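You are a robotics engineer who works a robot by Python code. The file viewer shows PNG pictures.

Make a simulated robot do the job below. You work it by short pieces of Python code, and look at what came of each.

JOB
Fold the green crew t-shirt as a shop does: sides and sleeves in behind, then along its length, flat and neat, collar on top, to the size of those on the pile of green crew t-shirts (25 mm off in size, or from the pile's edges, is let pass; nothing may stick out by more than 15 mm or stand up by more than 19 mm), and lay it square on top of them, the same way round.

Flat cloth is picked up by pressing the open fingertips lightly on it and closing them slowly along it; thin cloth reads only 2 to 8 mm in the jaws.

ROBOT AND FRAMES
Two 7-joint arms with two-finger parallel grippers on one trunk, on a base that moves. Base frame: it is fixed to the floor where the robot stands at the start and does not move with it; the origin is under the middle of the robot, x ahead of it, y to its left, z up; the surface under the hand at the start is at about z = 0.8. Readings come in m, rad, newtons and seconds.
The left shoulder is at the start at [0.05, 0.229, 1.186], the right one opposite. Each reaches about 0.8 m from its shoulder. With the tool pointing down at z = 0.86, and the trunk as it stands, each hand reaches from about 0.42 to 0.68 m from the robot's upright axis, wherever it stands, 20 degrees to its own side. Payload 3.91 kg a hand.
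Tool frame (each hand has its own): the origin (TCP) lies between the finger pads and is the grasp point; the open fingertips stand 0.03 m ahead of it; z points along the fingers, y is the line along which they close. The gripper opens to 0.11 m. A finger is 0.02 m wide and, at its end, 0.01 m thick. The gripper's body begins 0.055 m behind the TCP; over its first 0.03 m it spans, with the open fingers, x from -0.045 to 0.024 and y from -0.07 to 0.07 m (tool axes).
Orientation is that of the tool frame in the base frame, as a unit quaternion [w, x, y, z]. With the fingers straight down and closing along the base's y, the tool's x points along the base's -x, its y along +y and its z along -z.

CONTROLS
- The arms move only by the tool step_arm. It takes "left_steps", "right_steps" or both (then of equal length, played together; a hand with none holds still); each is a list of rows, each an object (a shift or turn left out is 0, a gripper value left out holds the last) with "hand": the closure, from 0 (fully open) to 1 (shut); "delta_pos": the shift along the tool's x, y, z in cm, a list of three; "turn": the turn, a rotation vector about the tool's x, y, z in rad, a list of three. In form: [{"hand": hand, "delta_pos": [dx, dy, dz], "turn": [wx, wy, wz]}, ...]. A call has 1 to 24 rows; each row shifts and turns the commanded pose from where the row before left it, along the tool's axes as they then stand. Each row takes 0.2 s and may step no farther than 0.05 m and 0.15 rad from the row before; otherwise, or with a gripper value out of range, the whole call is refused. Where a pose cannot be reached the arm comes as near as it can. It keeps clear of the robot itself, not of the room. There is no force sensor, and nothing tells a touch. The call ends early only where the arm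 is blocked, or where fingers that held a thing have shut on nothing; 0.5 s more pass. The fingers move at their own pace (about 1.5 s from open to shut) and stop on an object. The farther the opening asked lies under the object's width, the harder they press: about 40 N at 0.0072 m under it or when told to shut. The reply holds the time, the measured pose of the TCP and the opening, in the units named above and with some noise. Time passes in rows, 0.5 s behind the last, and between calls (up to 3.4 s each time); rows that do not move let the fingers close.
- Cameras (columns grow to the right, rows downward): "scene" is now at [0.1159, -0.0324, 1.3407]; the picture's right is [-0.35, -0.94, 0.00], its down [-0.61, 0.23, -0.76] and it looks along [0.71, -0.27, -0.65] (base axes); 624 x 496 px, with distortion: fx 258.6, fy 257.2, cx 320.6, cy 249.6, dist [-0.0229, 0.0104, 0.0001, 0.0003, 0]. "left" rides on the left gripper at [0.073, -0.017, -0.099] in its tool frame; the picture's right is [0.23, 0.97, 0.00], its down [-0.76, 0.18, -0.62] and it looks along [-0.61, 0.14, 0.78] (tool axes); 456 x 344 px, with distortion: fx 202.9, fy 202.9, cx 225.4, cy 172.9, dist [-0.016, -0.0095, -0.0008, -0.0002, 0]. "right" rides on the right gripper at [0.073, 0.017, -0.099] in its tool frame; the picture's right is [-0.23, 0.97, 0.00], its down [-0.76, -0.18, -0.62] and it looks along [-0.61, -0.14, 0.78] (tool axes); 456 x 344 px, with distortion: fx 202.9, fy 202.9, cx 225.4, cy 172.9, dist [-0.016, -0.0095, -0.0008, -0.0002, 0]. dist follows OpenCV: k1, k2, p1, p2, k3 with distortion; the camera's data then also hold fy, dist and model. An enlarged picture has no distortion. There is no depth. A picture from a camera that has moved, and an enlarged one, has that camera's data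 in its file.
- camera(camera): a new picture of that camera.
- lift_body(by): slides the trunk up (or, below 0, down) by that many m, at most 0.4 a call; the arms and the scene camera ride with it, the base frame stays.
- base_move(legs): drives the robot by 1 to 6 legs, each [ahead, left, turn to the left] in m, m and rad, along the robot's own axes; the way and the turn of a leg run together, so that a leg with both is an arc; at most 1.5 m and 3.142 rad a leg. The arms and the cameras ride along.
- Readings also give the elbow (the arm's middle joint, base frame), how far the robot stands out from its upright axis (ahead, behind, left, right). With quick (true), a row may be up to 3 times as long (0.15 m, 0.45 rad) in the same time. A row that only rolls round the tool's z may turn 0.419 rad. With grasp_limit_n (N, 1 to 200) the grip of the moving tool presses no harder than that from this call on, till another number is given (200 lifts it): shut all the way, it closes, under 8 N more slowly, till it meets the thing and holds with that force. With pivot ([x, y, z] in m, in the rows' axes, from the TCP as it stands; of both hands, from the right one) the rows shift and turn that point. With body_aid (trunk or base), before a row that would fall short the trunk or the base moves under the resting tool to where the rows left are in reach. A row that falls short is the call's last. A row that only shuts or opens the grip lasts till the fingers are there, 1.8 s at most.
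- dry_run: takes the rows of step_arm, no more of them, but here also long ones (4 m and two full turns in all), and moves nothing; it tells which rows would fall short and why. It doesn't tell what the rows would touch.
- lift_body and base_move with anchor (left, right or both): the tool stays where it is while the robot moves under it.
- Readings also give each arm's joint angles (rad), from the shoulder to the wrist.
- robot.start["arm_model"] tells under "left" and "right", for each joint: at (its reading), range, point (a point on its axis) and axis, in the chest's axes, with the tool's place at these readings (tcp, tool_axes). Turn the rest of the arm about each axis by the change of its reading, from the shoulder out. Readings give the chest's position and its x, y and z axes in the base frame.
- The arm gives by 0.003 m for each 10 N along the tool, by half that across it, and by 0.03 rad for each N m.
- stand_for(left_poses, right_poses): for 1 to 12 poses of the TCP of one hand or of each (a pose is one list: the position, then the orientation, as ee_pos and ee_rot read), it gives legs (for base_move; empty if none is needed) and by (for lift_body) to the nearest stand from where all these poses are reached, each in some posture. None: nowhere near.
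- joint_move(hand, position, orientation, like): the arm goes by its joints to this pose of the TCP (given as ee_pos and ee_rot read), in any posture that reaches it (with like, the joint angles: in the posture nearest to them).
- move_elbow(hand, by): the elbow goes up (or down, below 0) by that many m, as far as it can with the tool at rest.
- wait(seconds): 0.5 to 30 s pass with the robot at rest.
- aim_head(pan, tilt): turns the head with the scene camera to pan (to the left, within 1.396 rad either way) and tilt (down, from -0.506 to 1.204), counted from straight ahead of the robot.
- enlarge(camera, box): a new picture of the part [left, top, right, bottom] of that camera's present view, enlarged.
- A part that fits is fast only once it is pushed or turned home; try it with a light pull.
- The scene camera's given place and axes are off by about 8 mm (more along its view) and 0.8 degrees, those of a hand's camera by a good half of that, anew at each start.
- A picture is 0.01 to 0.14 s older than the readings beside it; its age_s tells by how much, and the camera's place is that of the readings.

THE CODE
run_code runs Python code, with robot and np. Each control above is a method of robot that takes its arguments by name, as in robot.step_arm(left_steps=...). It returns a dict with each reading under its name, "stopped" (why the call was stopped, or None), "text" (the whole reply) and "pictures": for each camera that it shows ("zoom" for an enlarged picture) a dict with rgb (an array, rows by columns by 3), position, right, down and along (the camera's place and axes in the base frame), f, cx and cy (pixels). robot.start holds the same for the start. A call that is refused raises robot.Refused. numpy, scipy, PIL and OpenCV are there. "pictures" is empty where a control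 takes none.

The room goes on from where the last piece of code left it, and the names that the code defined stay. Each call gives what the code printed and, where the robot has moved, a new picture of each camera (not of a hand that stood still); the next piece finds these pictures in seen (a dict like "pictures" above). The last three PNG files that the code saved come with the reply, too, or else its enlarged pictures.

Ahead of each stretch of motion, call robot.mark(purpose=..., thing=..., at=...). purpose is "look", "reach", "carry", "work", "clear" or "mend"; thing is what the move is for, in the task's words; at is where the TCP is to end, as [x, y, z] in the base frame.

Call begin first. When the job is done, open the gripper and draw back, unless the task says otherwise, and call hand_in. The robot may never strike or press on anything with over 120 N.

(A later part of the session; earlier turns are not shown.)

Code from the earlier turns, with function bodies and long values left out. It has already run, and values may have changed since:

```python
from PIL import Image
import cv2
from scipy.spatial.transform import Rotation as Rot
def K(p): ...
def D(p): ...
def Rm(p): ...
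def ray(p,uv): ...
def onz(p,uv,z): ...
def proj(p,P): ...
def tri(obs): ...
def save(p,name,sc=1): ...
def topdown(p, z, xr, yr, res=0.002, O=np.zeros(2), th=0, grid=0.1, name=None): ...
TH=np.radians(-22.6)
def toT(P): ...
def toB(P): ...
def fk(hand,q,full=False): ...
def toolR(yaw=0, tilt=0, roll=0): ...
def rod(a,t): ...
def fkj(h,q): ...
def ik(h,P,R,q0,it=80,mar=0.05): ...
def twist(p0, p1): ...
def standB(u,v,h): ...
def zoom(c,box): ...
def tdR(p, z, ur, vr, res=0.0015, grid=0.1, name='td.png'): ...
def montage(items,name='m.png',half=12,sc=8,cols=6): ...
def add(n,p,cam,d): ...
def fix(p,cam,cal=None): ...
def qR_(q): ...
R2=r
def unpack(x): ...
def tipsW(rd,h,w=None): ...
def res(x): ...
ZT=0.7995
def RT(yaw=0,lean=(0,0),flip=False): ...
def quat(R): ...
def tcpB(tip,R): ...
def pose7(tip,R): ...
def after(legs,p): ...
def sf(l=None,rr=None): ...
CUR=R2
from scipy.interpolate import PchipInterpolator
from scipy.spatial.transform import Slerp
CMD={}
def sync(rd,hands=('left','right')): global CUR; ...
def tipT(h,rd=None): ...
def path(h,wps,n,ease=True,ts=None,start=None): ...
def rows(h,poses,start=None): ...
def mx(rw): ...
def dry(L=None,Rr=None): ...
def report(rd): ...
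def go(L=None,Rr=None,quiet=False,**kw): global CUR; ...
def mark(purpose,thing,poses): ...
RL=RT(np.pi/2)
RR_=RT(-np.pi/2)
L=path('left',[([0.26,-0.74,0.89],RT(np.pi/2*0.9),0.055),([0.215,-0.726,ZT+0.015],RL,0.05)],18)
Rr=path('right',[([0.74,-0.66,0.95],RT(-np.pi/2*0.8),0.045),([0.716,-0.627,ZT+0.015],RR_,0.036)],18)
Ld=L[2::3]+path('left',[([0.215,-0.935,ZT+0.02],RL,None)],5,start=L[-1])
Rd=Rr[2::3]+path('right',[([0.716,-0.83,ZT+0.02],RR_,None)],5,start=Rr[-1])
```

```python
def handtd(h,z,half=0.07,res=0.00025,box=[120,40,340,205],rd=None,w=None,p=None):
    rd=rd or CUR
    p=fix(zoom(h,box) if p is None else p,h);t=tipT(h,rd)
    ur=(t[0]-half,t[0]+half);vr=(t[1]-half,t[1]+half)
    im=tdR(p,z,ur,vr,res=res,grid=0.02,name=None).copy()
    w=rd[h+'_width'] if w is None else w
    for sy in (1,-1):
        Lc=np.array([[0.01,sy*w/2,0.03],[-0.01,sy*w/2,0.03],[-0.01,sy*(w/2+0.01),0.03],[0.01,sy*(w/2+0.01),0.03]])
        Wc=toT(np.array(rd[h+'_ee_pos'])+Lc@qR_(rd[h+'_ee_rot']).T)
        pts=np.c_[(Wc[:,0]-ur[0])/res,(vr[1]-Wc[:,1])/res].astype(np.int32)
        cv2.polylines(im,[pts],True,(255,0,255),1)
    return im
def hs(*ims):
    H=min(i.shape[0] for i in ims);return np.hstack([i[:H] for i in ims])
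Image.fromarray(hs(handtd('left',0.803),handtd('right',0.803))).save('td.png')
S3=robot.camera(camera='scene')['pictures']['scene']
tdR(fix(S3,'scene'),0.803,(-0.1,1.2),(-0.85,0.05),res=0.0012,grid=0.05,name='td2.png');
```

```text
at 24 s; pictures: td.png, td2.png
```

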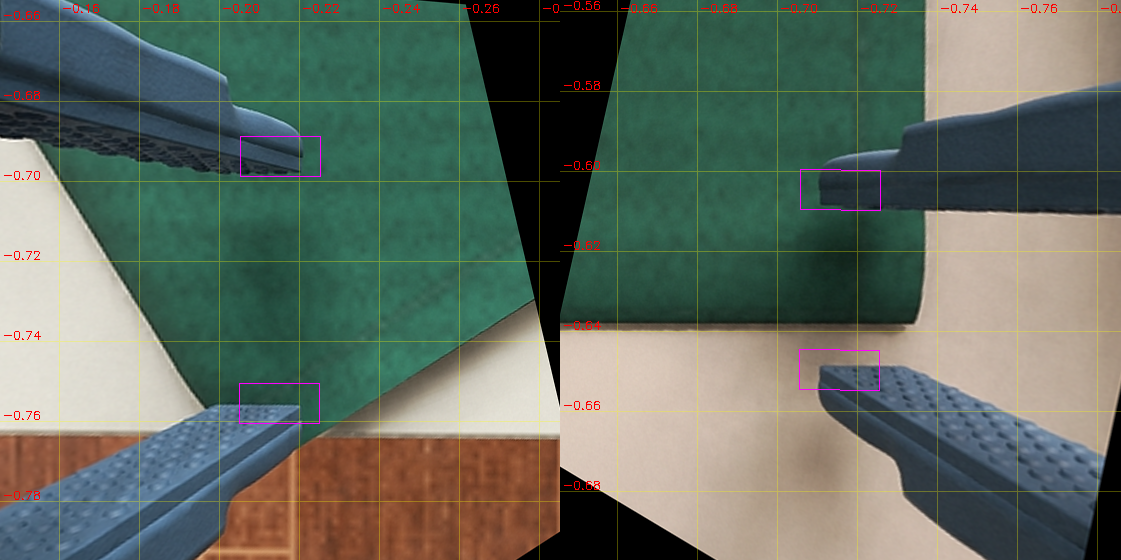

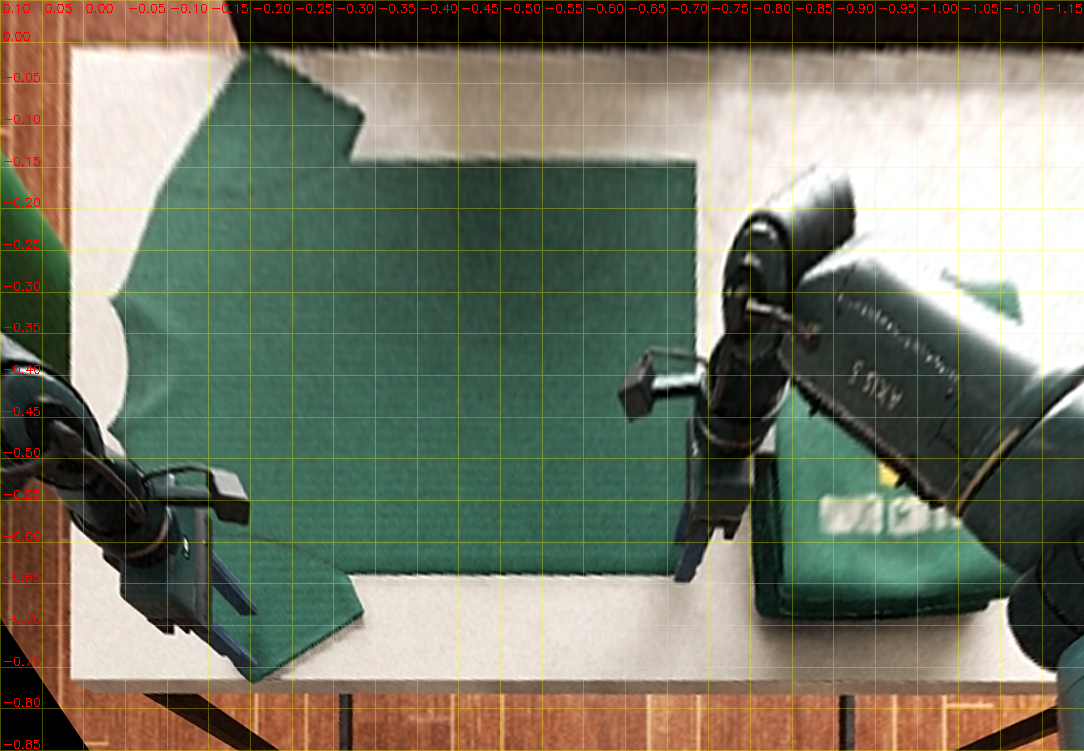

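```python
L=path('left',[([0.212,-0.725,ZT-0.001],None,None)],4)
Rr=path('right',[([0.718,-0.626,ZT-0.001],None,None)],4)
mark('reach','near sleeve and hem of the green crew t-shirt',L)
o=go(L,Rr)
a=zoom('left',[140,80,320,200]);b=zoom('right',[140,80,320,200])
Image.fromarray(hs(a['rgb'],b['rgb'])).save('z.png')
```

```text
stopped: None t 24.9 base [ 0.5416 -1.1989 89.8652] chest z 1.1858
left tip [ 0.213  -0.7243  0.8014] err mm [1.  0.7 2.9] rot err [ 0.002 -0.     0.004] w 0.0487 q [1.278, 0.962, -1.682, 1.539, -1.737, 1.216, -0.958] elb [ 0.07 -0.96  1.13]
right tip [ 0.7168 -0.6254  0.8051] err mm [-1.2  0.6  6.6] rot err [-0.01  -0.     0.002] w 0.0347 q [1.213, 0.419, -1.456, 1.045, -1.845, 1.374, -0.932] elb [ 0.88 -0.87  1.09]
at 25 s; pictures: scene, right, left, z.png
```

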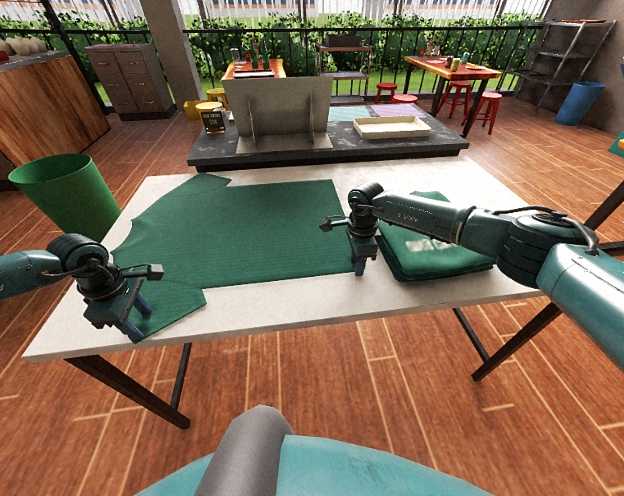

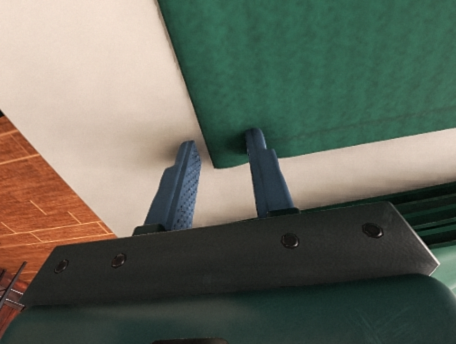

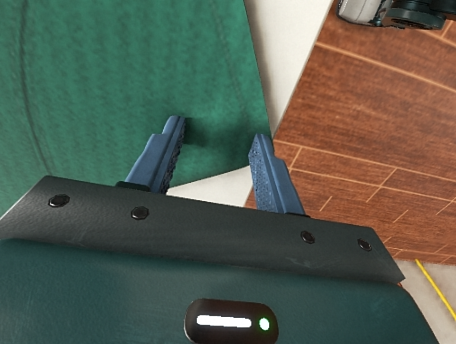

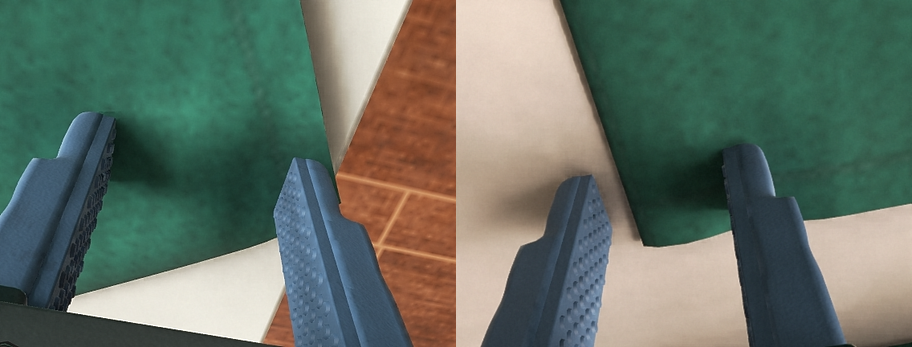

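```python
def closing(h,ws,dz=0,shift=(0,0)):
    t0=tipT(h);R=CMD[h][1];w0=CMD[h][2];out=[]
    for i,w in enumerate(ws):
        f=(w0-max(w,0.004))/(w0-0.004)
        out.append([tcpB(t0+[shift[0]*f,shift[1]*f,dz*min(1,(i+1)/2)],R),R,float(w)])
    return out
L=closing('left',[0.05,0.045,0.04,0.035,0.03,0.025,0.02,0.015,0.01,0,0,0])
Rr=closing('right',[0.036,0.036,0.032,0.028,0.0245,0.021,0.0175,0.014,0.01,0,0,0],dz=0.0035)
mark('reach','pinch sleeve and hem of the green crew t-shirt',L)
o=go(L,Rr)
a=zoom('left',[140,80,320,200]);b=zoom('right',[140,80,320,200])
Image.fromarray(hs(a['rgb'],b['rgb'])).save('z.png')
```

```text
stopped: None t 34.1 base [ 0.5416 -1.1989 89.8652] chest z 1.1859
left tip [ 0.2131 -0.7238  0.8015] err mm [1.1 1.2 3. ] rot err [ 0.007  0.003 -0.002] w 0.0039 q [1.302, 0.963, -1.717, 1.545, -1.726, 1.197, -0.948] elb [ 0.07 -0.96  1.13]
right tip [ 0.7172 -0.6249  0.8054] err mm [-0.8  1.1  3.4] rot err [-0.004 -0.001  0.004] w 0.0036 q [1.216, 0.415, -1.456, 1.038, -1.84, 1.379, -0.935] elb [ 0.87 -0.87  1.09]
at 34 s; pictures: scene, right, left, z.png
```

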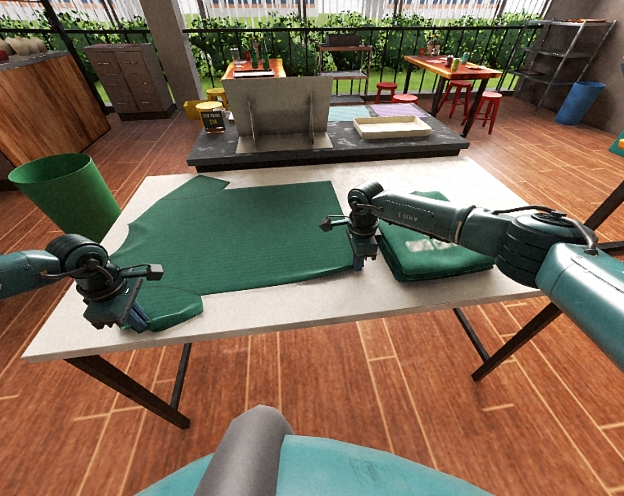

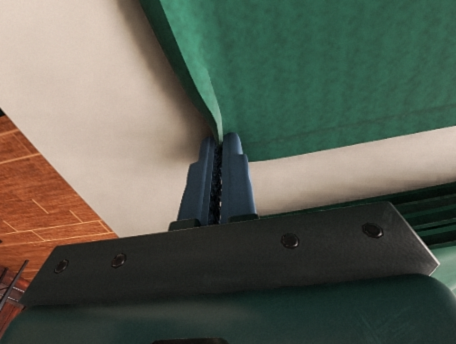

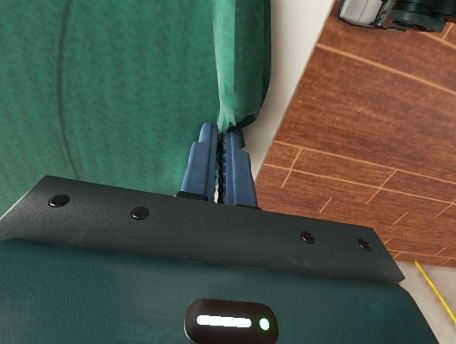

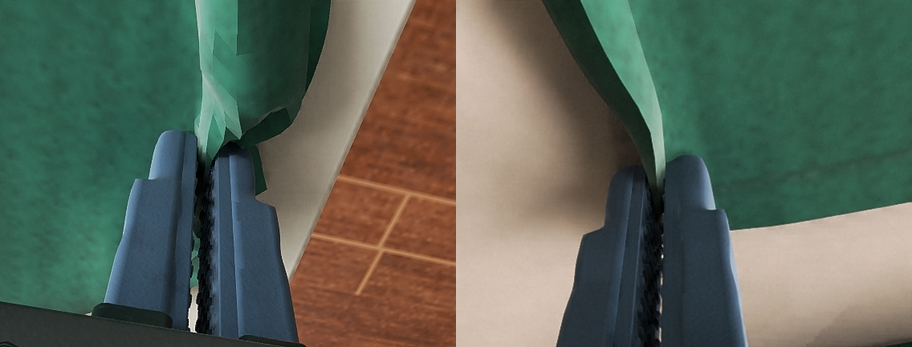

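```python
a=zoom('right',[150,60,290,166]);b=zoom('scene',[300,235,390,300]);c=zoom('scene',[100,270,220,350])
```

```text
at 34 s; pictures: 059_zoom.png, 060_zoom.png, 061_zoom.png
```

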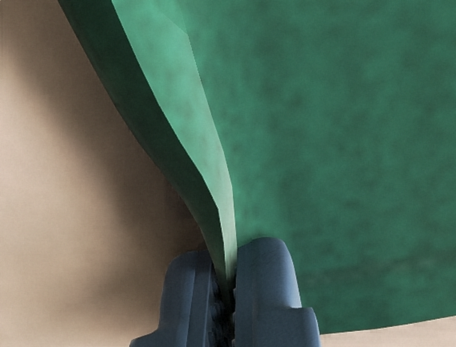

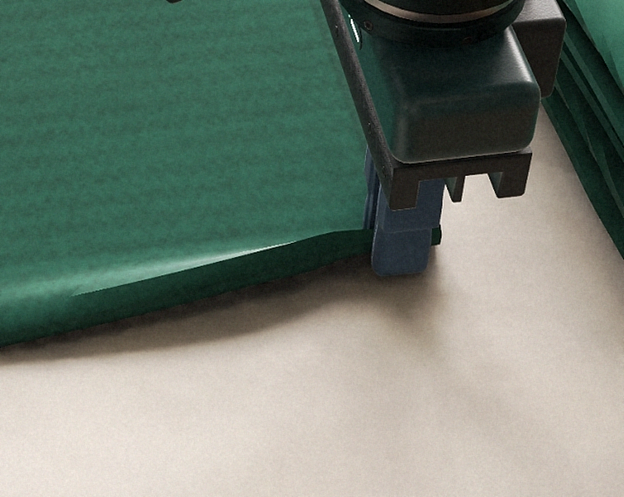

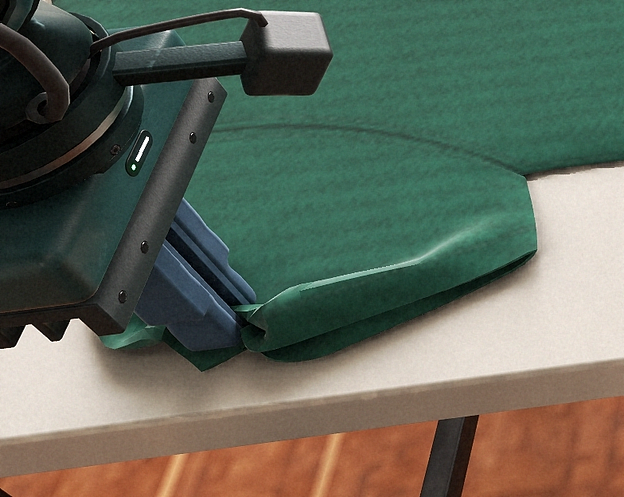

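```python
L=path('left',[([0.212,-0.745,0.815],None,None),([0.212,-0.900,0.818],None,None)],16)
Rr=path('right',[([0.718,-0.650,0.817],None,None),([0.718,-0.810,0.820],None,None)],16)
mark('work','draw the green crew t-shirt nearer',L)
o=go(L,Rr)
def overview(z=0.803,ur=(-0.1,1.2),vr=(-1.0,0.0),res=0.0012,name='td2.png',box=None):
    p=robot.camera(camera='scene')['pictures']['scene'] if box is None else zoom('scene',box)
    tdR(fix(p,'scene'),z,ur,vr,res=res,grid=0.05,name=name);return p
S4=overview()
```

```text
stopped: None t 38.1 base [ 0.5416 -1.1989 89.8652] chest z 1.1859
left tip [ 0.2121 -0.8989  0.8179] err mm [ 0.1  1.1 -0.1] rot err [-0.003  0.005  0.004] w 0.0039 q [1.211, 1.407, -1.758, 2.222, -1.962, 1.185, -0.679] elb [ 0.01 -1.08  1.16]
right tip [ 0.7176 -0.8101  0.8204] err mm [-0.4 -0.1  0.4] rot err [ 0.001 -0.004  0.002] w 0.0036 q [1.11, 0.82, -1.504, 1.965, -1.965, 1.447, -0.408] elb [ 0.98 -0.95  1.09]
at 38 s; pictures: scene, right, left, td2.png
```

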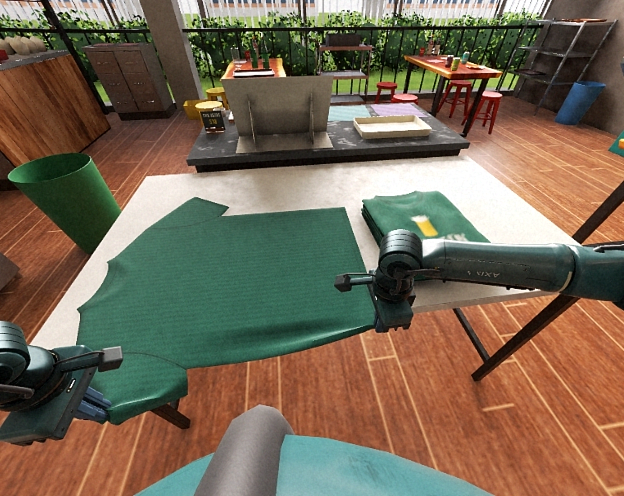

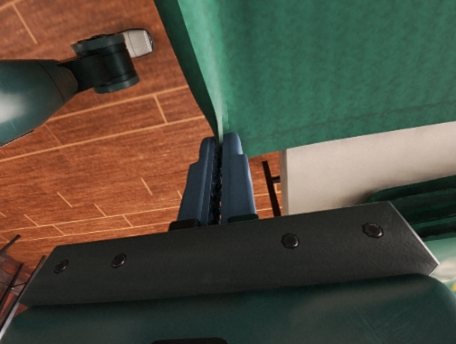

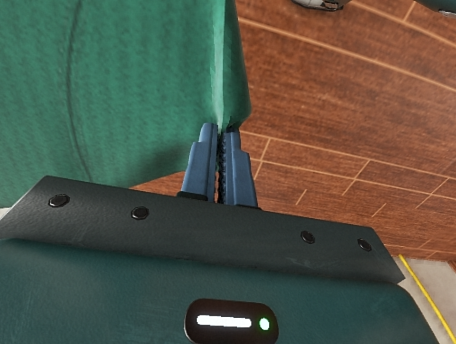

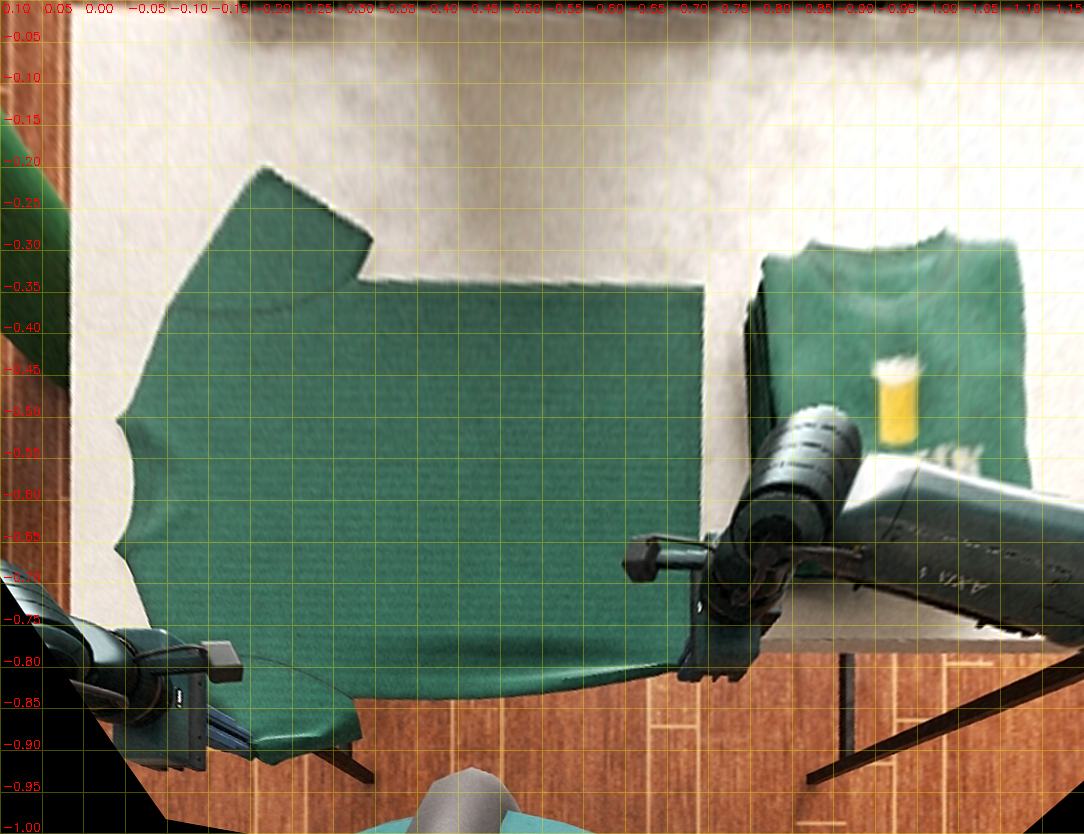

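```python
def arc(u,vf,Rad,H,z0,a0,a1,k,sgn=1,yaw=0,lean0=0,lean1=0,u1=None):
    out=[]
    for i in range(1,k+1):
        f=i/k;a=a0+(a1-a0)*f
        out.append(([u if u1 is None else u+(u1-u)*f,vf-sgn*Rad*np.cos(a),z0+H*np.sin(a)],RT(yaw,(0,lean0+(lean1-lean0)*f)),None))
    return out
L=path('left',arc(0.212,-0.728,0.170,0.135,0.815,0,np.pi/2,5,yaw=np.pi/2,lean1=-0.1),12)
Rr=path('right',arc(0.720,-0.737,0.072,0.052,0.818,0,np.pi/2,5,yaw=-np.pi/2,lean1=-0.1),12)
dry(L,Rr)
mark('work','fold near side and sleeve of the green crew t-shirt in',L)
o=go(L,Rr)
```

```text
{'left_steps': (np.float64(2.58), np.float64(0.011)), 'right_steps': (np.float64(1.06), np.float64(0.01))}
every row is in reach
stopped: None t 41.6 base [ 0.5416 -1.1989 89.8652] chest z 1.1861
left tip [ 0.2129 -0.7278  0.95  ] err mm [0.9 0.2 0. ] rot err [0.006 0.    0.   ] w 0.0039 q [1.524, 1.005, -1.559, 1.609, -1.545, 1.621, -0.967] elb [ 0.06 -0.97  1.18]
right tip [ 0.7198 -0.737   0.8696] err mm [-0.2  0.  -0.4] rot err [ 0.003 -0.004  0.001] w 0.0036 q [1.243, 0.684, -1.422, 1.634, -1.745, 1.588, -0.635] elb [ 0.95 -0.91  1.11]
at 42 s; pictures: scene, right, left
```

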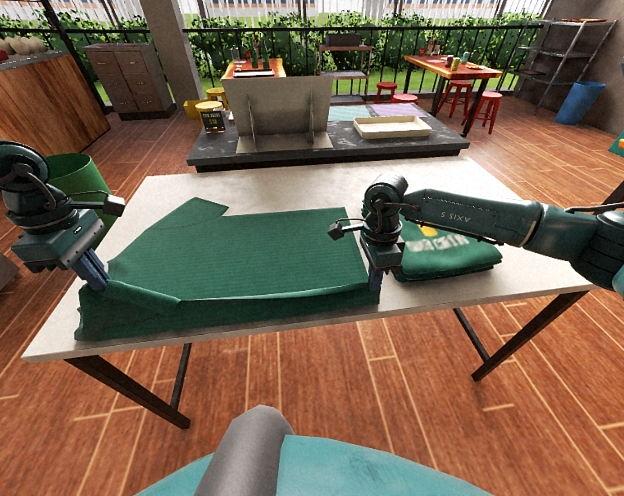

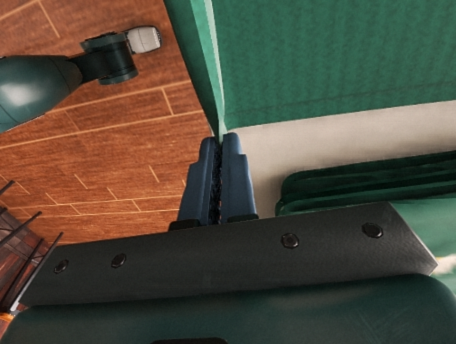

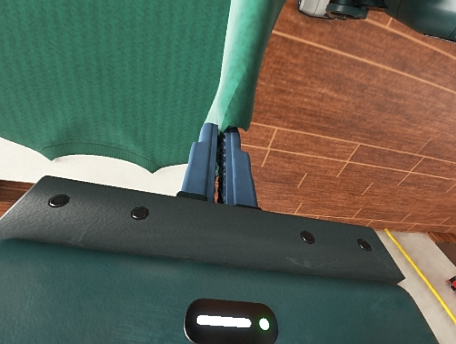

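```python
robot.mark(purpose='work',thing='fold near side and sleeve of the green crew t-shirt in',at=[float(x) for x in CMD['left'][0]])
o=robot.base_move(legs=[[0.19,0.06,0]],anchor='both');report(o);sync(o)
L=path('left',arc(0.212,-0.728,0.160,0.125,0.825,np.pi/2,np.pi,5,yaw=np.pi/2,lean0=-0.1,lean1=-0.6,u1=0.218),14)
Rr=path('right',arc(0.720,-0.737,0.064,0.047,0.823,np.pi/2,np.pi,5,yaw=-np.pi/2,lean0=-0.1,lean1=-0.6,u1=0.722),14)
dry(L,Rr);
```

```text
stopped: None t 46.6 base [ 0.4823 -1.0111 89.8652] chest z 1.1863
left tip [ 0.214  -0.7275  0.9495] err mm [ 2.   0.5 -0.5] rot err [-0.001  0.004  0.003] w 0.0039 q [1.491, 1.316, -1.56, 2.405, -1.541, 1.585, -0.482] elb [-0.04 -0.86  1.18]
right tip [ 0.7216 -0.7388  0.8698] err mm [ 1.6 -1.8 -0.2] rot err [-0.001  0.005  0.002] w 0.0036 q [1.075, 1.204, -1.447, 2.388, -1.847, 1.503, -0.386] elb [ 0.99 -0.85  1.13]
{'left_steps': (np.float64(2.21), np.float64(0.046)), 'right_steps': (np.float64(0.96), np.float64(0.046))}
every row is in reach
at 47 s; pictures: scene
```

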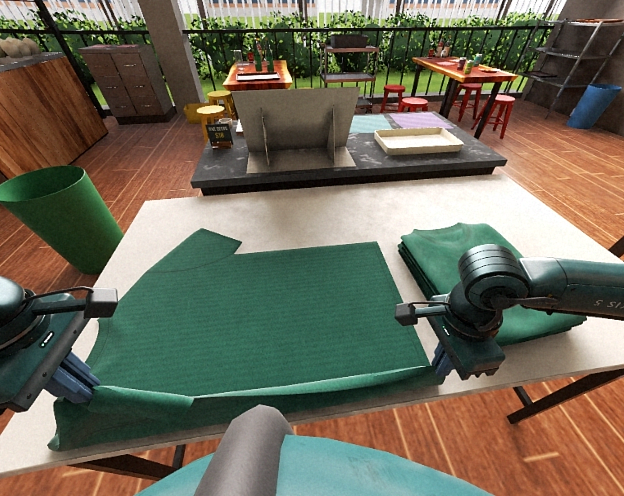

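```python
mark('work','fold near side and sleeve of the green crew t-shirt in',L)
o=go(L,Rr)
S5=overview(z=0.808,ur=(-0.05,0.85),vr=(-0.85,-0.15),res=0.001)
```

```text
stopped: None t 50.2 base [ 0.4823 -1.011  89.8652] chest z 1.1868
left tip [ 0.2174 -0.5685  0.8253] err mm [-0.6 -0.5  0.3] rot err [ 0.005 -0.003 -0.002] w 0.0036 q [1.285, 0.586, -1.669, 1.072, -1.381, 1.759, -1.077] elb [ 0.1  -0.7   1.11]
right tip [ 0.7216 -0.6725  0.8225] err mm [-0.4  0.5 -0.5] rot err [0.    0.001 0.001] w 0.0036 q [1.08, 0.817, -1.468, 1.616, -1.487, 1.751, -0.759] elb [ 0.92 -0.76  1.08]
at 50 s; pictures: scene, right, left, td2.png
```

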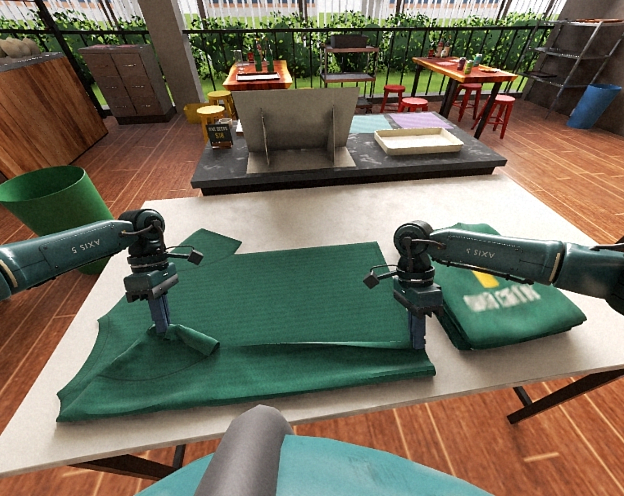

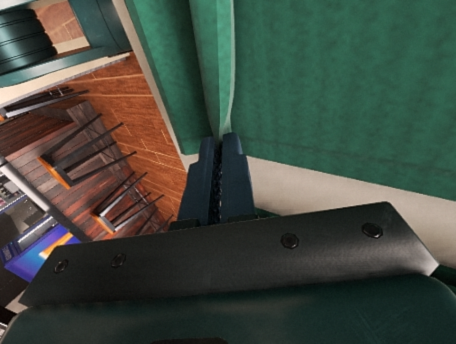

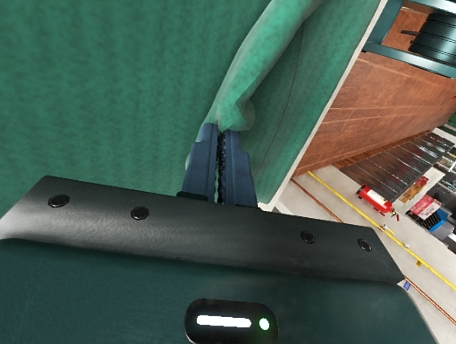

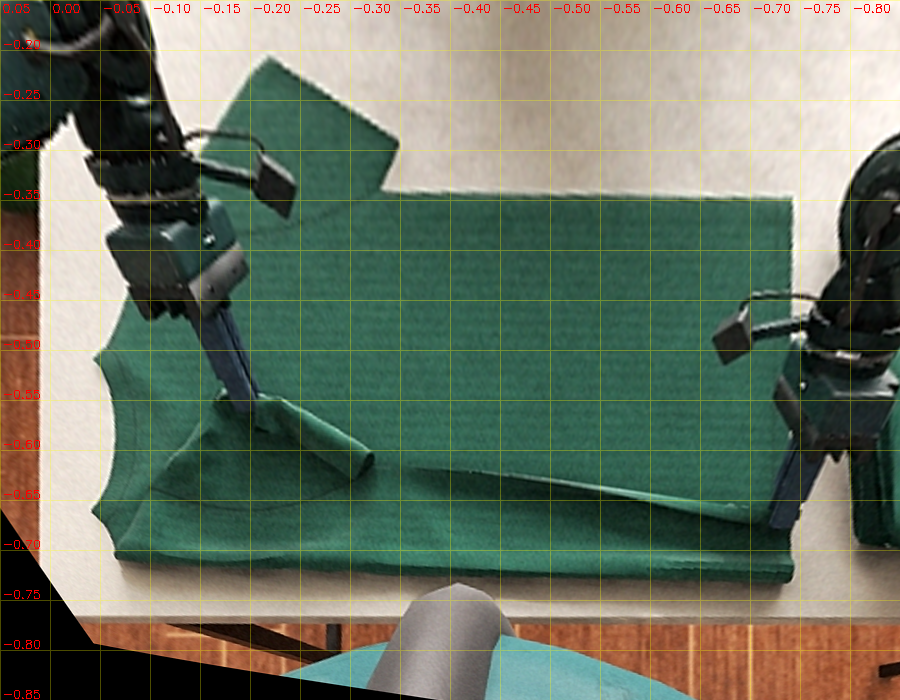

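```python
a=zoom('scene',[45,300,245,430]);b=zoom('scene',[300,310,450,400]);c=zoom('left',[120,0,360,200])
```

```text
at 54 s; pictures: 074_zoom.png, 075_zoom.png, 076_zoom.png
```

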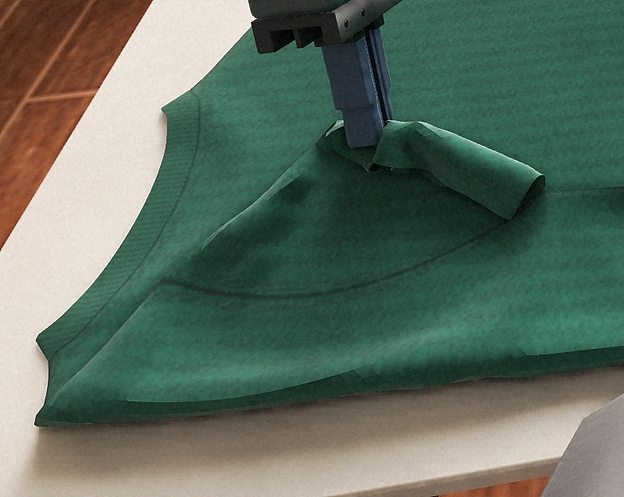

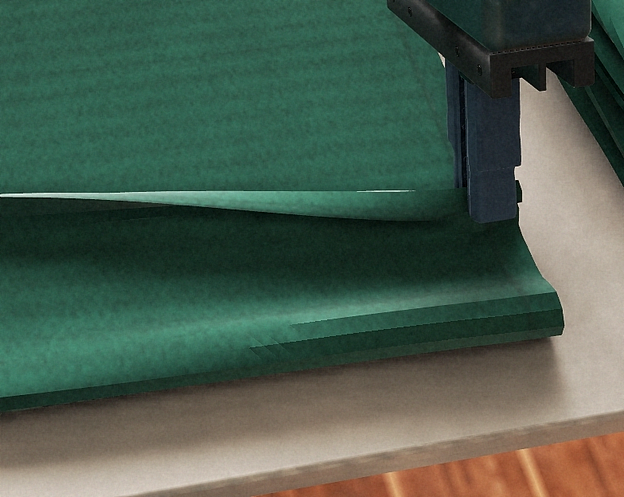

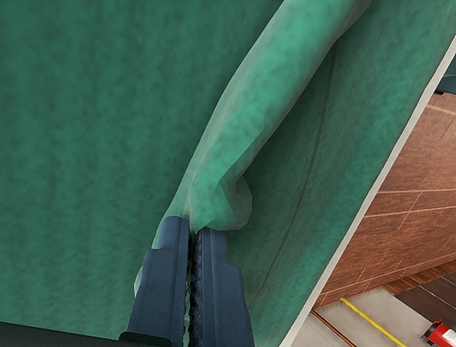

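```python
L=path('left',[([0.218,-0.584,0.822],None,None)],3)
L+=path('left',[([0.218,-0.582,0.828],None,0.03)],4,start=L[-1],ease=False)
L+=path('left',[([0.218,-0.545,0.85],None,0.036),([0.218,-0.48,0.92],RT(np.pi/2,(0,-0.2)),0.04)],9,start=L[-1])
Rr=path('right',[([0.722,-0.675,0.820],None,None)],3)
Rr+=path('right',[([0.722,-0.673,0.826],None,0.024)],4,start=Rr[-1],ease=False)
Rr+=path('right',[([0.722,-0.645,0.85],None,0.03),([0.722,-0.56,0.92],RT(-np.pi/2,(0,-0.2)),0.036)],9,start=Rr[-1])
dry(L,Rr)
mark('clear','near side of the green crew t-shirt',L)
o=go(L,Rr)
S6=overview(z=0.806,ur=(-0.05,0.85),vr=(-0.85,-0.15),res=0.001)
a=zoom('scene',[45,270,260,430]);b=zoom('scene',[240,270,455,430])
Image.fromarray(hs(a['rgb'],b['rgb'])).save('z.png')
```

```text
{'left_steps': (np.float64(1.88), np.float64(0.083)), 'right_steps': (np.float64(2.01), np.float64(0.076))}
every row is in reach
stopped: None t 60.6 base [ 0.4823 -1.011  89.8652] chest z 1.1867
left tip [ 0.2175 -0.4801  0.92  ] err mm [-0.5 -0.1 -0. ] rot err [ 0.002 -0.001 -0.   ] w 0.0392 q [1.484, 0.654, -1.59, 1.203, -1.506, 1.649, -1.019] elb [ 0.08 -0.7   1.16]
right tip [ 0.7219 -0.5599  0.9201] err mm [-0.1  0.1  0.1] rot err [ 0.    -0.001  0.004] w 0.035 q [1.299, 0.815, -1.351, 1.634, -1.611, 1.742, -0.759] elb [ 0.92 -0.74  1.13]
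at 61 s; pictures: scene, right, left, td2.png, z.png
```

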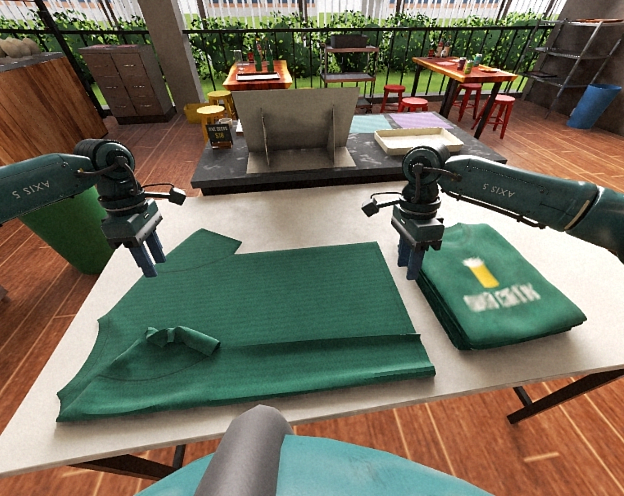

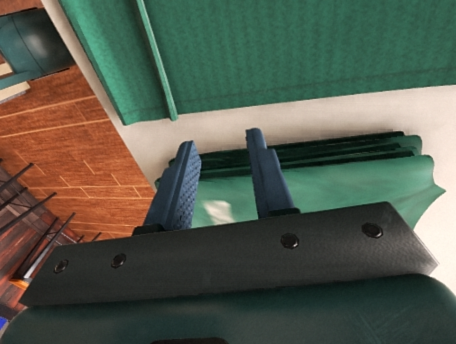

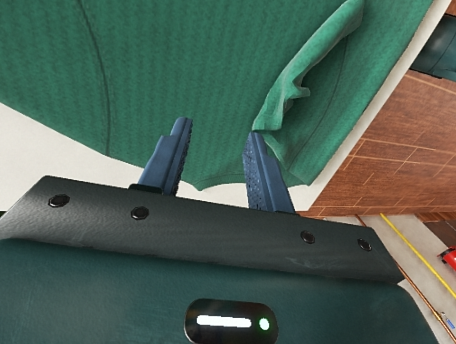

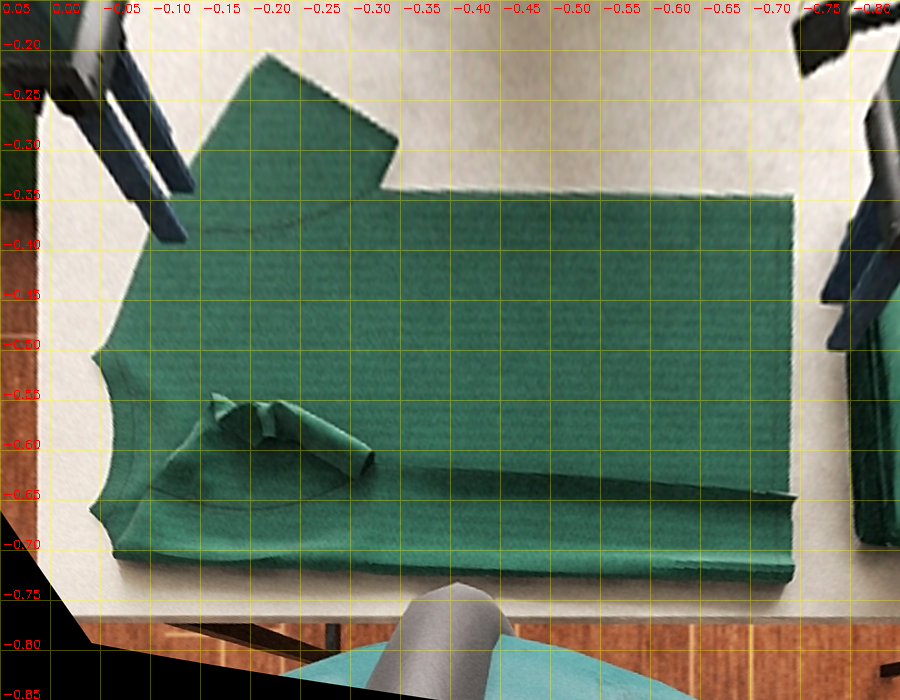

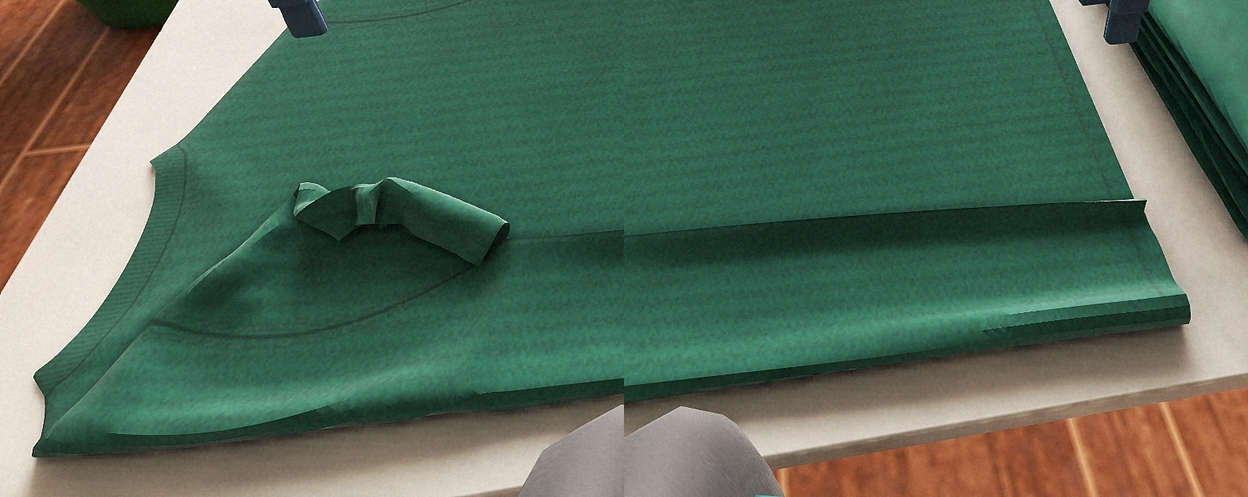

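```python
Zl6=zoom('left',[235,0,395,190]);Zr6=zoom('right',[60,0,240,140]);Zs6=zoom('scene',[130,305,235,375])
```

```text
at 61 s; pictures: 083_zoom.png, 084_zoom.png, 085_zoom.png
```

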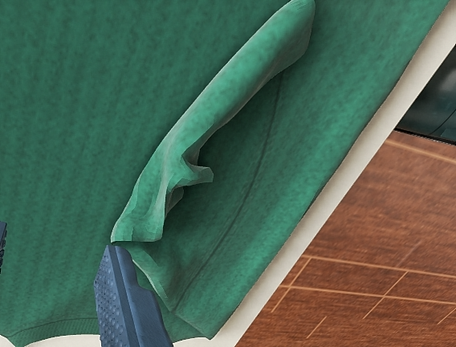

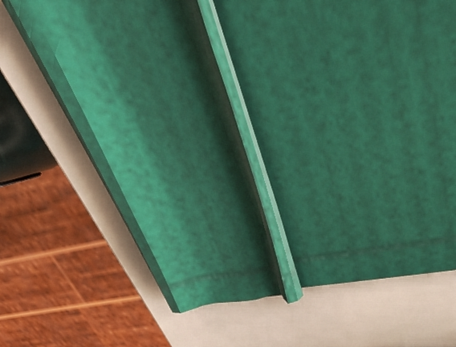

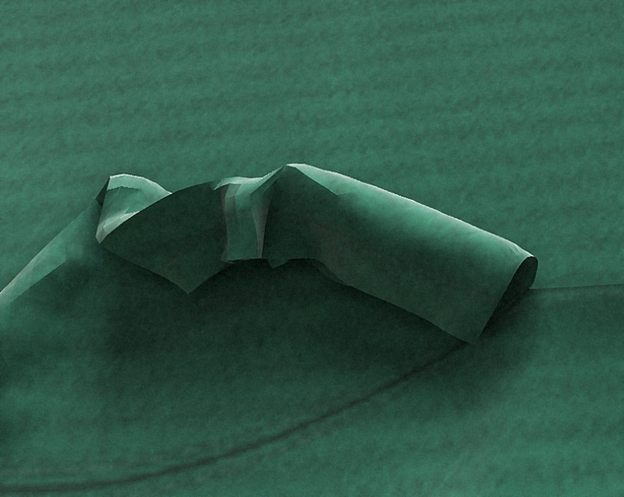

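```python
Zs7=zoom('scene',[375,315,455,385])
def T2(*obs):
    X,e=tri([(fix(p,c),uv) for p,c,uv in obs]);return toT(X),np.round(e,4)
print('tab',T2((Zs6,'scene',(228,262)),(Zl6,'left',(213,182))),T2((Zs6,'scene',(262,258)),(Zl6,'left',(212,167))))
print('left peak',T2((Zs6,'scene',(110,176)),(Zl6,'left',(112,240))))
print('left low',T2((Zs6,'scene',(97,238)),(Zl6,'left',(162,240))))
print('right end',T2((Zs6,'scene',(535,258)),(Zl6,'left',(303,-2))))
print('peak',T2((Zs6,'scene',(292,164)),(Zl6,'left',(165,140))))
print('hem',T2((S6,'scene',(421,334)),(Zr6,'right',(296,298))))
```

```text
tab (array([ 0.2348, -0.6038,  0.8348]), array([0.0029, 0.0029])) (array([ 0.2429, -0.6012,  0.83  ]), array([0.0026, 0.0026]))
left peak (array([ 0.1759, -0.555 ,  0.8193]), array([0.0034, 0.0034]))
left low (array([ 0.1875, -0.5873,  0.8325]), array([0.0033, 0.0033]))
right end (array([ 0.3318, -0.6113,  0.824 ]), array([0.0018, 0.0018]))
peak (array([ 0.2478, -0.5641,  0.8279]), array([0.0067, 0.0067]))
hem (array([ 0.7412, -0.6517,  0.8145]), array([0.0028, 0.0028]))
at 61 s; pictures: 086_zoom.png
```

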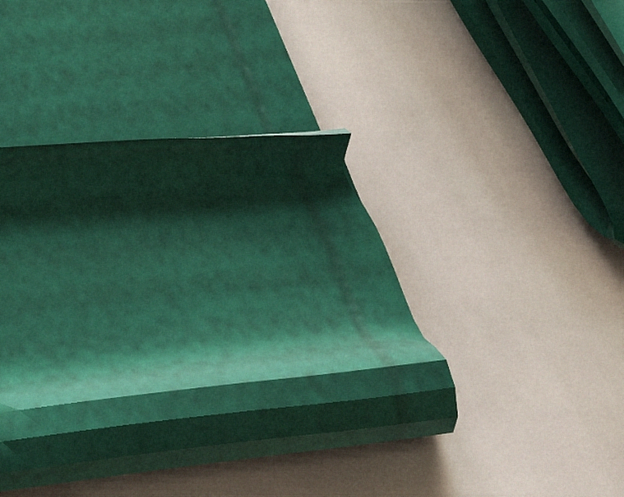

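```python
def spread(pin,dirv,R,w0,w1,n):
    """pin: tip position (uvz) of the pinning finger's inner face; the other finger moves along dirv"""
    y=Rot.from_euler('z',-TH).apply(R[:,1]); y=y if y[:2]@np.array(dirv)>0 else -y
    return [[tcpB(np.array(pin)+y*w/2,R),R,float(w)] for w in np.linspace(w0,w1,n+1)[1:]]
a_=-0.26;dL=np.array([-np.sin(a_),np.cos(a_)])
RLm=RT(np.pi/2+a_,tuple(0.055*dL));RRm=RT(-np.pi/2,(0,0.06))
pinL=np.array([0.228,-0.636,0.8025]);pinR=np.array([0.705,-0.700,0.8065])
L=path('left',[([0.226,-0.615,0.875],RLm,0.006),(pinL+[0.0,0.003,0.02],None,None),(pinL+[0,0.003,0],None,None)],11)
Rr=path('right',[([0.707,-0.68,0.865],RRm,0.006),(pinR+[0,0.003,0.02],None,None),(pinR+[0,0.003,0],None,None)],11)
for P_ in (L,Rr):
    for p_ in P_:
        if p_[2]<0.012: p_[2]=0.006
dry(L,Rr)
mark('mend','curled cuff and hem edge of the green crew t-shirt',L)
o=go(L,Rr)
```

```text
{'left_steps': (np.float64(2.59), np.float64(0.065)), 'right_steps': (np.float64(2.31), np.float64(0.045))}
every row is in reach
stopped: None t 63.3 base [ 0.4823 -1.011  89.8652] chest z 1.1862
left tip [ 0.2275 -0.6334  0.804 ] err mm [-0.5 -0.4  1.5] rot err [ 0.002 -0.    -0.001] w 0.0062 q [1.236, 1.065, -1.742, 2.035, -1.983, 1.199, -0.766] elb [-0.01 -0.8   1.13]
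right tip [ 0.7046 -0.6969  0.8071] err mm [-0.4  0.1  0.6] rot err [ 0.002 -0.003  0.002] w 0.0056 q [0.976, 1.08, -1.539, 2.258, -2.162, 1.36, -0.333] elb [ 0.97 -0.82  1.1 ]
at 63 s; pictures: scene, right, left
```

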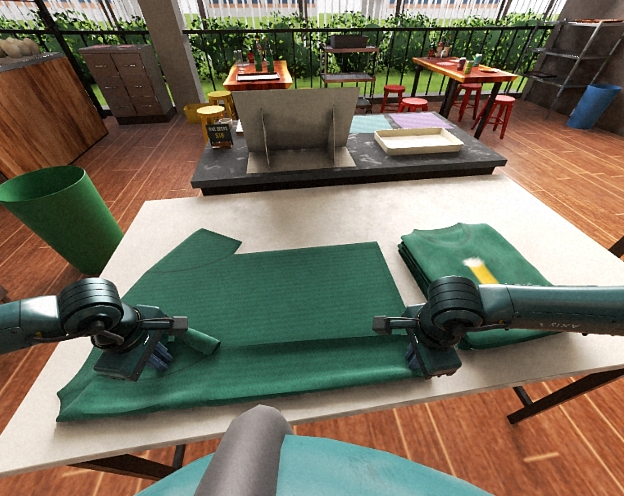

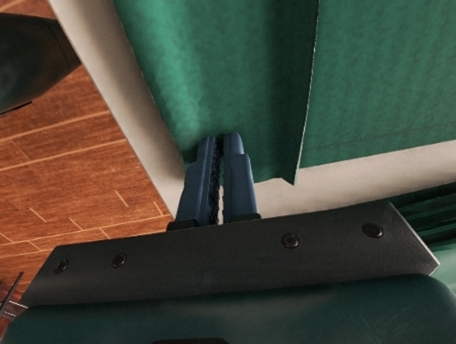

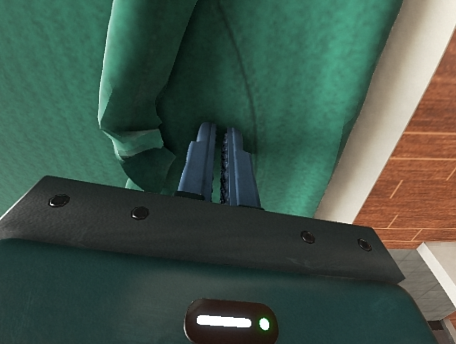

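```python
L=spread(pinL+[0,0,-0.0005],dL,RLm,0.006,0.11,16)
Rr=spread(pinR+[0,0,-0.0012],[0,1],RRm,0.006,0.07,16)
mark('mend','curled cuff and hem edge of the green crew t-shirt',L)
o=go(L,Rr)
a=zoom('left',[60,0,360,220]);b=zoom('right',[100,0,400,220])
Image.fromarray(hs(a['rgb'],b['rgb'])).save('z.png')
```

```text
stopped: None t 67.0 base [ 0.4823 -1.011  89.8652] chest z 1.1859
left tip [ 0.2421 -0.5843  0.8064] err mm [ 0.  -1.3  1.4] rot err [-0.006 -0.004  0.004] w 0.1095 q [1.283, 0.93, -1.731, 1.855, -1.895, 1.216, -0.834] elb [ 0.01 -0.77  1.13]
right tip [ 0.7046 -0.6668  0.8088] err mm [-0.4 -1.7  1.4] rot err [ 0.005 -0.001  0.   ] w 0.0697 q [1.007, 1.037, -1.511, 2.162, -2.103, 1.363, -0.398] elb [ 0.97 -0.81  1.09]
at 67 s; pictures: scene, right, left, z.png
```

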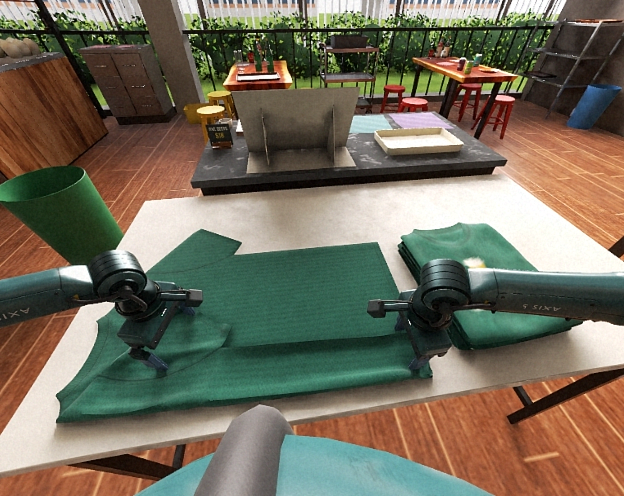

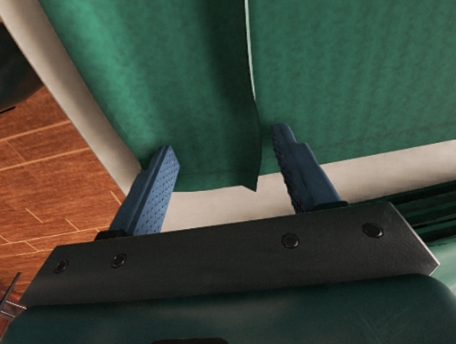

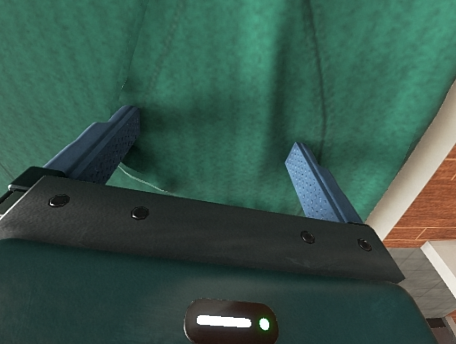

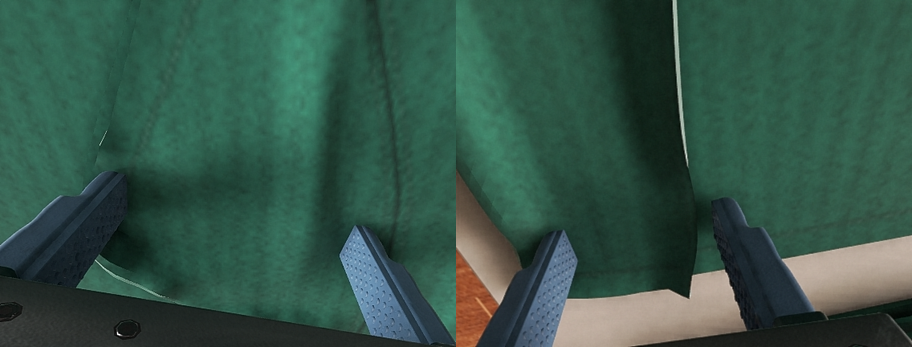

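```python
RZ=Rot.from_euler('z',TH).as_matrix()
def foldposes(tip0,R0,e0,axis_pt,axis_dir,end_tip,H,gam_end,fr,phi_sign,zlift=0.012):
    """tip follows an ellipse from tip0 to end_tip; the tool stays hinged to the gripped edge e0 while the flap turns 180 deg"""
    out=[];ax=np.r_[axis_dir,0]/np.linalg.norm(axis_dir)*phi_sign;e=np.r_[e0,0]/np.linalg.norm(e0)
    if e@ax<0:e=-e
    tip0=np.array(tip0,float);end_tip=np.array(end_tip,float)
    for f in fr:
        a=np.pi*f;g=(1-np.cos(a))/2
        t=tip0+(end_tip-tip0)*g;t[2]+=H*np.sin(a)
        Rt=Rot.from_rotvec(ax*a).as_matrix()@Rot.from_rotvec(-e*gam_end*f).as_matrix()
        out.append((t,RZ@Rt@RZ.T@R0,None))
    return out
def chestpose(P,R,stand,zc):
    b=standB(stand[0],stand[1],np.radians(stand[2]));Rz=Rot.from_euler('z',b[2]).as_matrix()
    return Rz.T@(P-np.array([b[0],b[1],zc])),Rz.T@R
def track(h,wps,stand,zc,q0=None):
    q=np.array(CUR[h+'_joint angles']) if q0 is None else q0;errs=[];Q=[];el=[]
    for t,R,_ in wps:
        P,Rc=chestpose(tcpB(t,R),R,stand,zc);q,e,pt=ik(h,P,Rc,q);errs.append(e);Q.append(q);el.append(pt[3][2]+zc)
    return np.array(errs),np.array(Q),min(el)
cuff=np.array([0.839,-0.544]);nC=np.array([0.544,0.839])
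yawC=np.arctan2(nC[1],nC[0])
for ln in [0,0.35]:
  RLf=RT(yawC,tuple(-ln*cuff));RRf=RT(-np.pi/2)
  fr=np.linspace(0,1,9)
  WL=foldposes([0.255,-0.238,0.80],RLf,cuff,None,[1,0],[0.255,-0.615,0.825],0.15,np.pi-0.5,fr,1)
  WR=foldposes([0.725,-0.357,0.80],RRf,[1,0],None,[1,0],[0.725,-0.525,0.822],0.06,np.pi-0.5,fr,1)
  print([Rot.from_euler('z',-TH).apply(w[1][:,2]).round(2) for w in WL[::2]])
  for stand in [(0.45,-0.915,90),(0.45,-0.925,80),(0.42,-0.935,72)]:
    for zc in [1.15,1.08]:
        a=track('left',WL,stand,zc);b=track('right',WR,stand,zc)
        print(ln,stand,zc,(a[0]*1000).round(0),(b[0]*1000).round(0),round(a[2],2),round(b[2],2))
```

```text
[array([ 0.,  0., -1.]), array([-0.33,  0.19, -0.92]), array([-0.53,  0.25, -0.81]), array([-0.5 ,  0.26, -0.83]), array([-0.26,  0.4 , -0.88])]
0 (0.45, -0.915, 90) 1.15 [ 30.  11.  59. 113. 168. 224. 276. 316. 336.] [0. 0. 0. 0. 0. 0. 0. 0. 0.] 1.01 1.07
0 (0.45, -0.915, 90) 1.08 [ 17.  16.  59. 110. 165. 223. 281. 328. 366.] [0. 0. 0. 0. 0. 0. 0. 0. 0.] 1.04 1.03
0 (0.45, -0.925, 80) 1.15 [  1.  37.  85. 139. 195. 250. 300. 336. 354.] [0. 0. 0. 0. 0. 0. 0. 0. 0.] 0.99 1.07
0 (0.45, -0.925, 80) 1.08 [ 0.  0.  0.  0.  0.  0.  0. 35. 65.] [0. 0. 0. 0. 0. 0. 0. 0. 0.] 1.05 1.02
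0 (0.42, -0.935, 72) 1.15 [ 0.  0.  0.  0.  0.  0.  0. 27. 39.] [7. 0. 0. 0. 0. 0. 0. 0. 0.] 1.09 1.06
0 (0.42, -0.935, 72) 1.08 [ 0.  0.  0.  0.  0.  0.  0. 40. 70.] [0. 0. 0. 0. 0. 0. 0. 0. 0.] 1.06 1.02
[array([-0.29,  0.19, -0.94]), array([-0.6 ,  0.31, -0.73]), array([-0.78,  0.23, -0.58]), array([-0.76,  0.11, -0.64]), array([-0.53,  0.19, -0.82])]
0.35 (0.45, -0.915, 90) 1.15 [0. 0. 0. 0. 0. 0. 0. 0. 0.] [0. 0. 0. 0. 0. 0. 0. 0. 0.] 1.08 1.07
0.35 (0.45, -0.915, 90) 1.08 [0. 0. 0. 0. 0. 0. 0. 0. 0.] [0. 0. 0. 0. 0. 0. 0. 0. 0.] 1.05 1.03
0.35 (0.45, -0.925, 80) 1.15 [0. 0. 0. 0. 0. 0. 0. 0. 0.] [0. 0. 0. 0. 0. 0. 0. 0. 0.] 1.09 1.07
0.35 (0.45, -0.925, 80) 1.08 [0. 0. 0. 0. 0. 0. 0. 0. 2.] [0. 0. 0. 0. 0. 0. 0. 0. 0.] 1.06 1.02
0.35 (0.42, -0.935, 72) 1.15 [0. 0. 0. 0. 0. 0. 0. 0. 0.] [7. 0. 0. 0. 0. 0. 0. 0. 0.] 1.1 1.06
0.35 (0.42, -0.935, 72) 1.08 [0. 0. 0. 0. 0. 0. 0. 0. 6.] [0. 0. 0. 0. 0. 0. 0. 0. 0.] 1.06 1.02
at 67 s; pictures: none, as the robot has not moved
```

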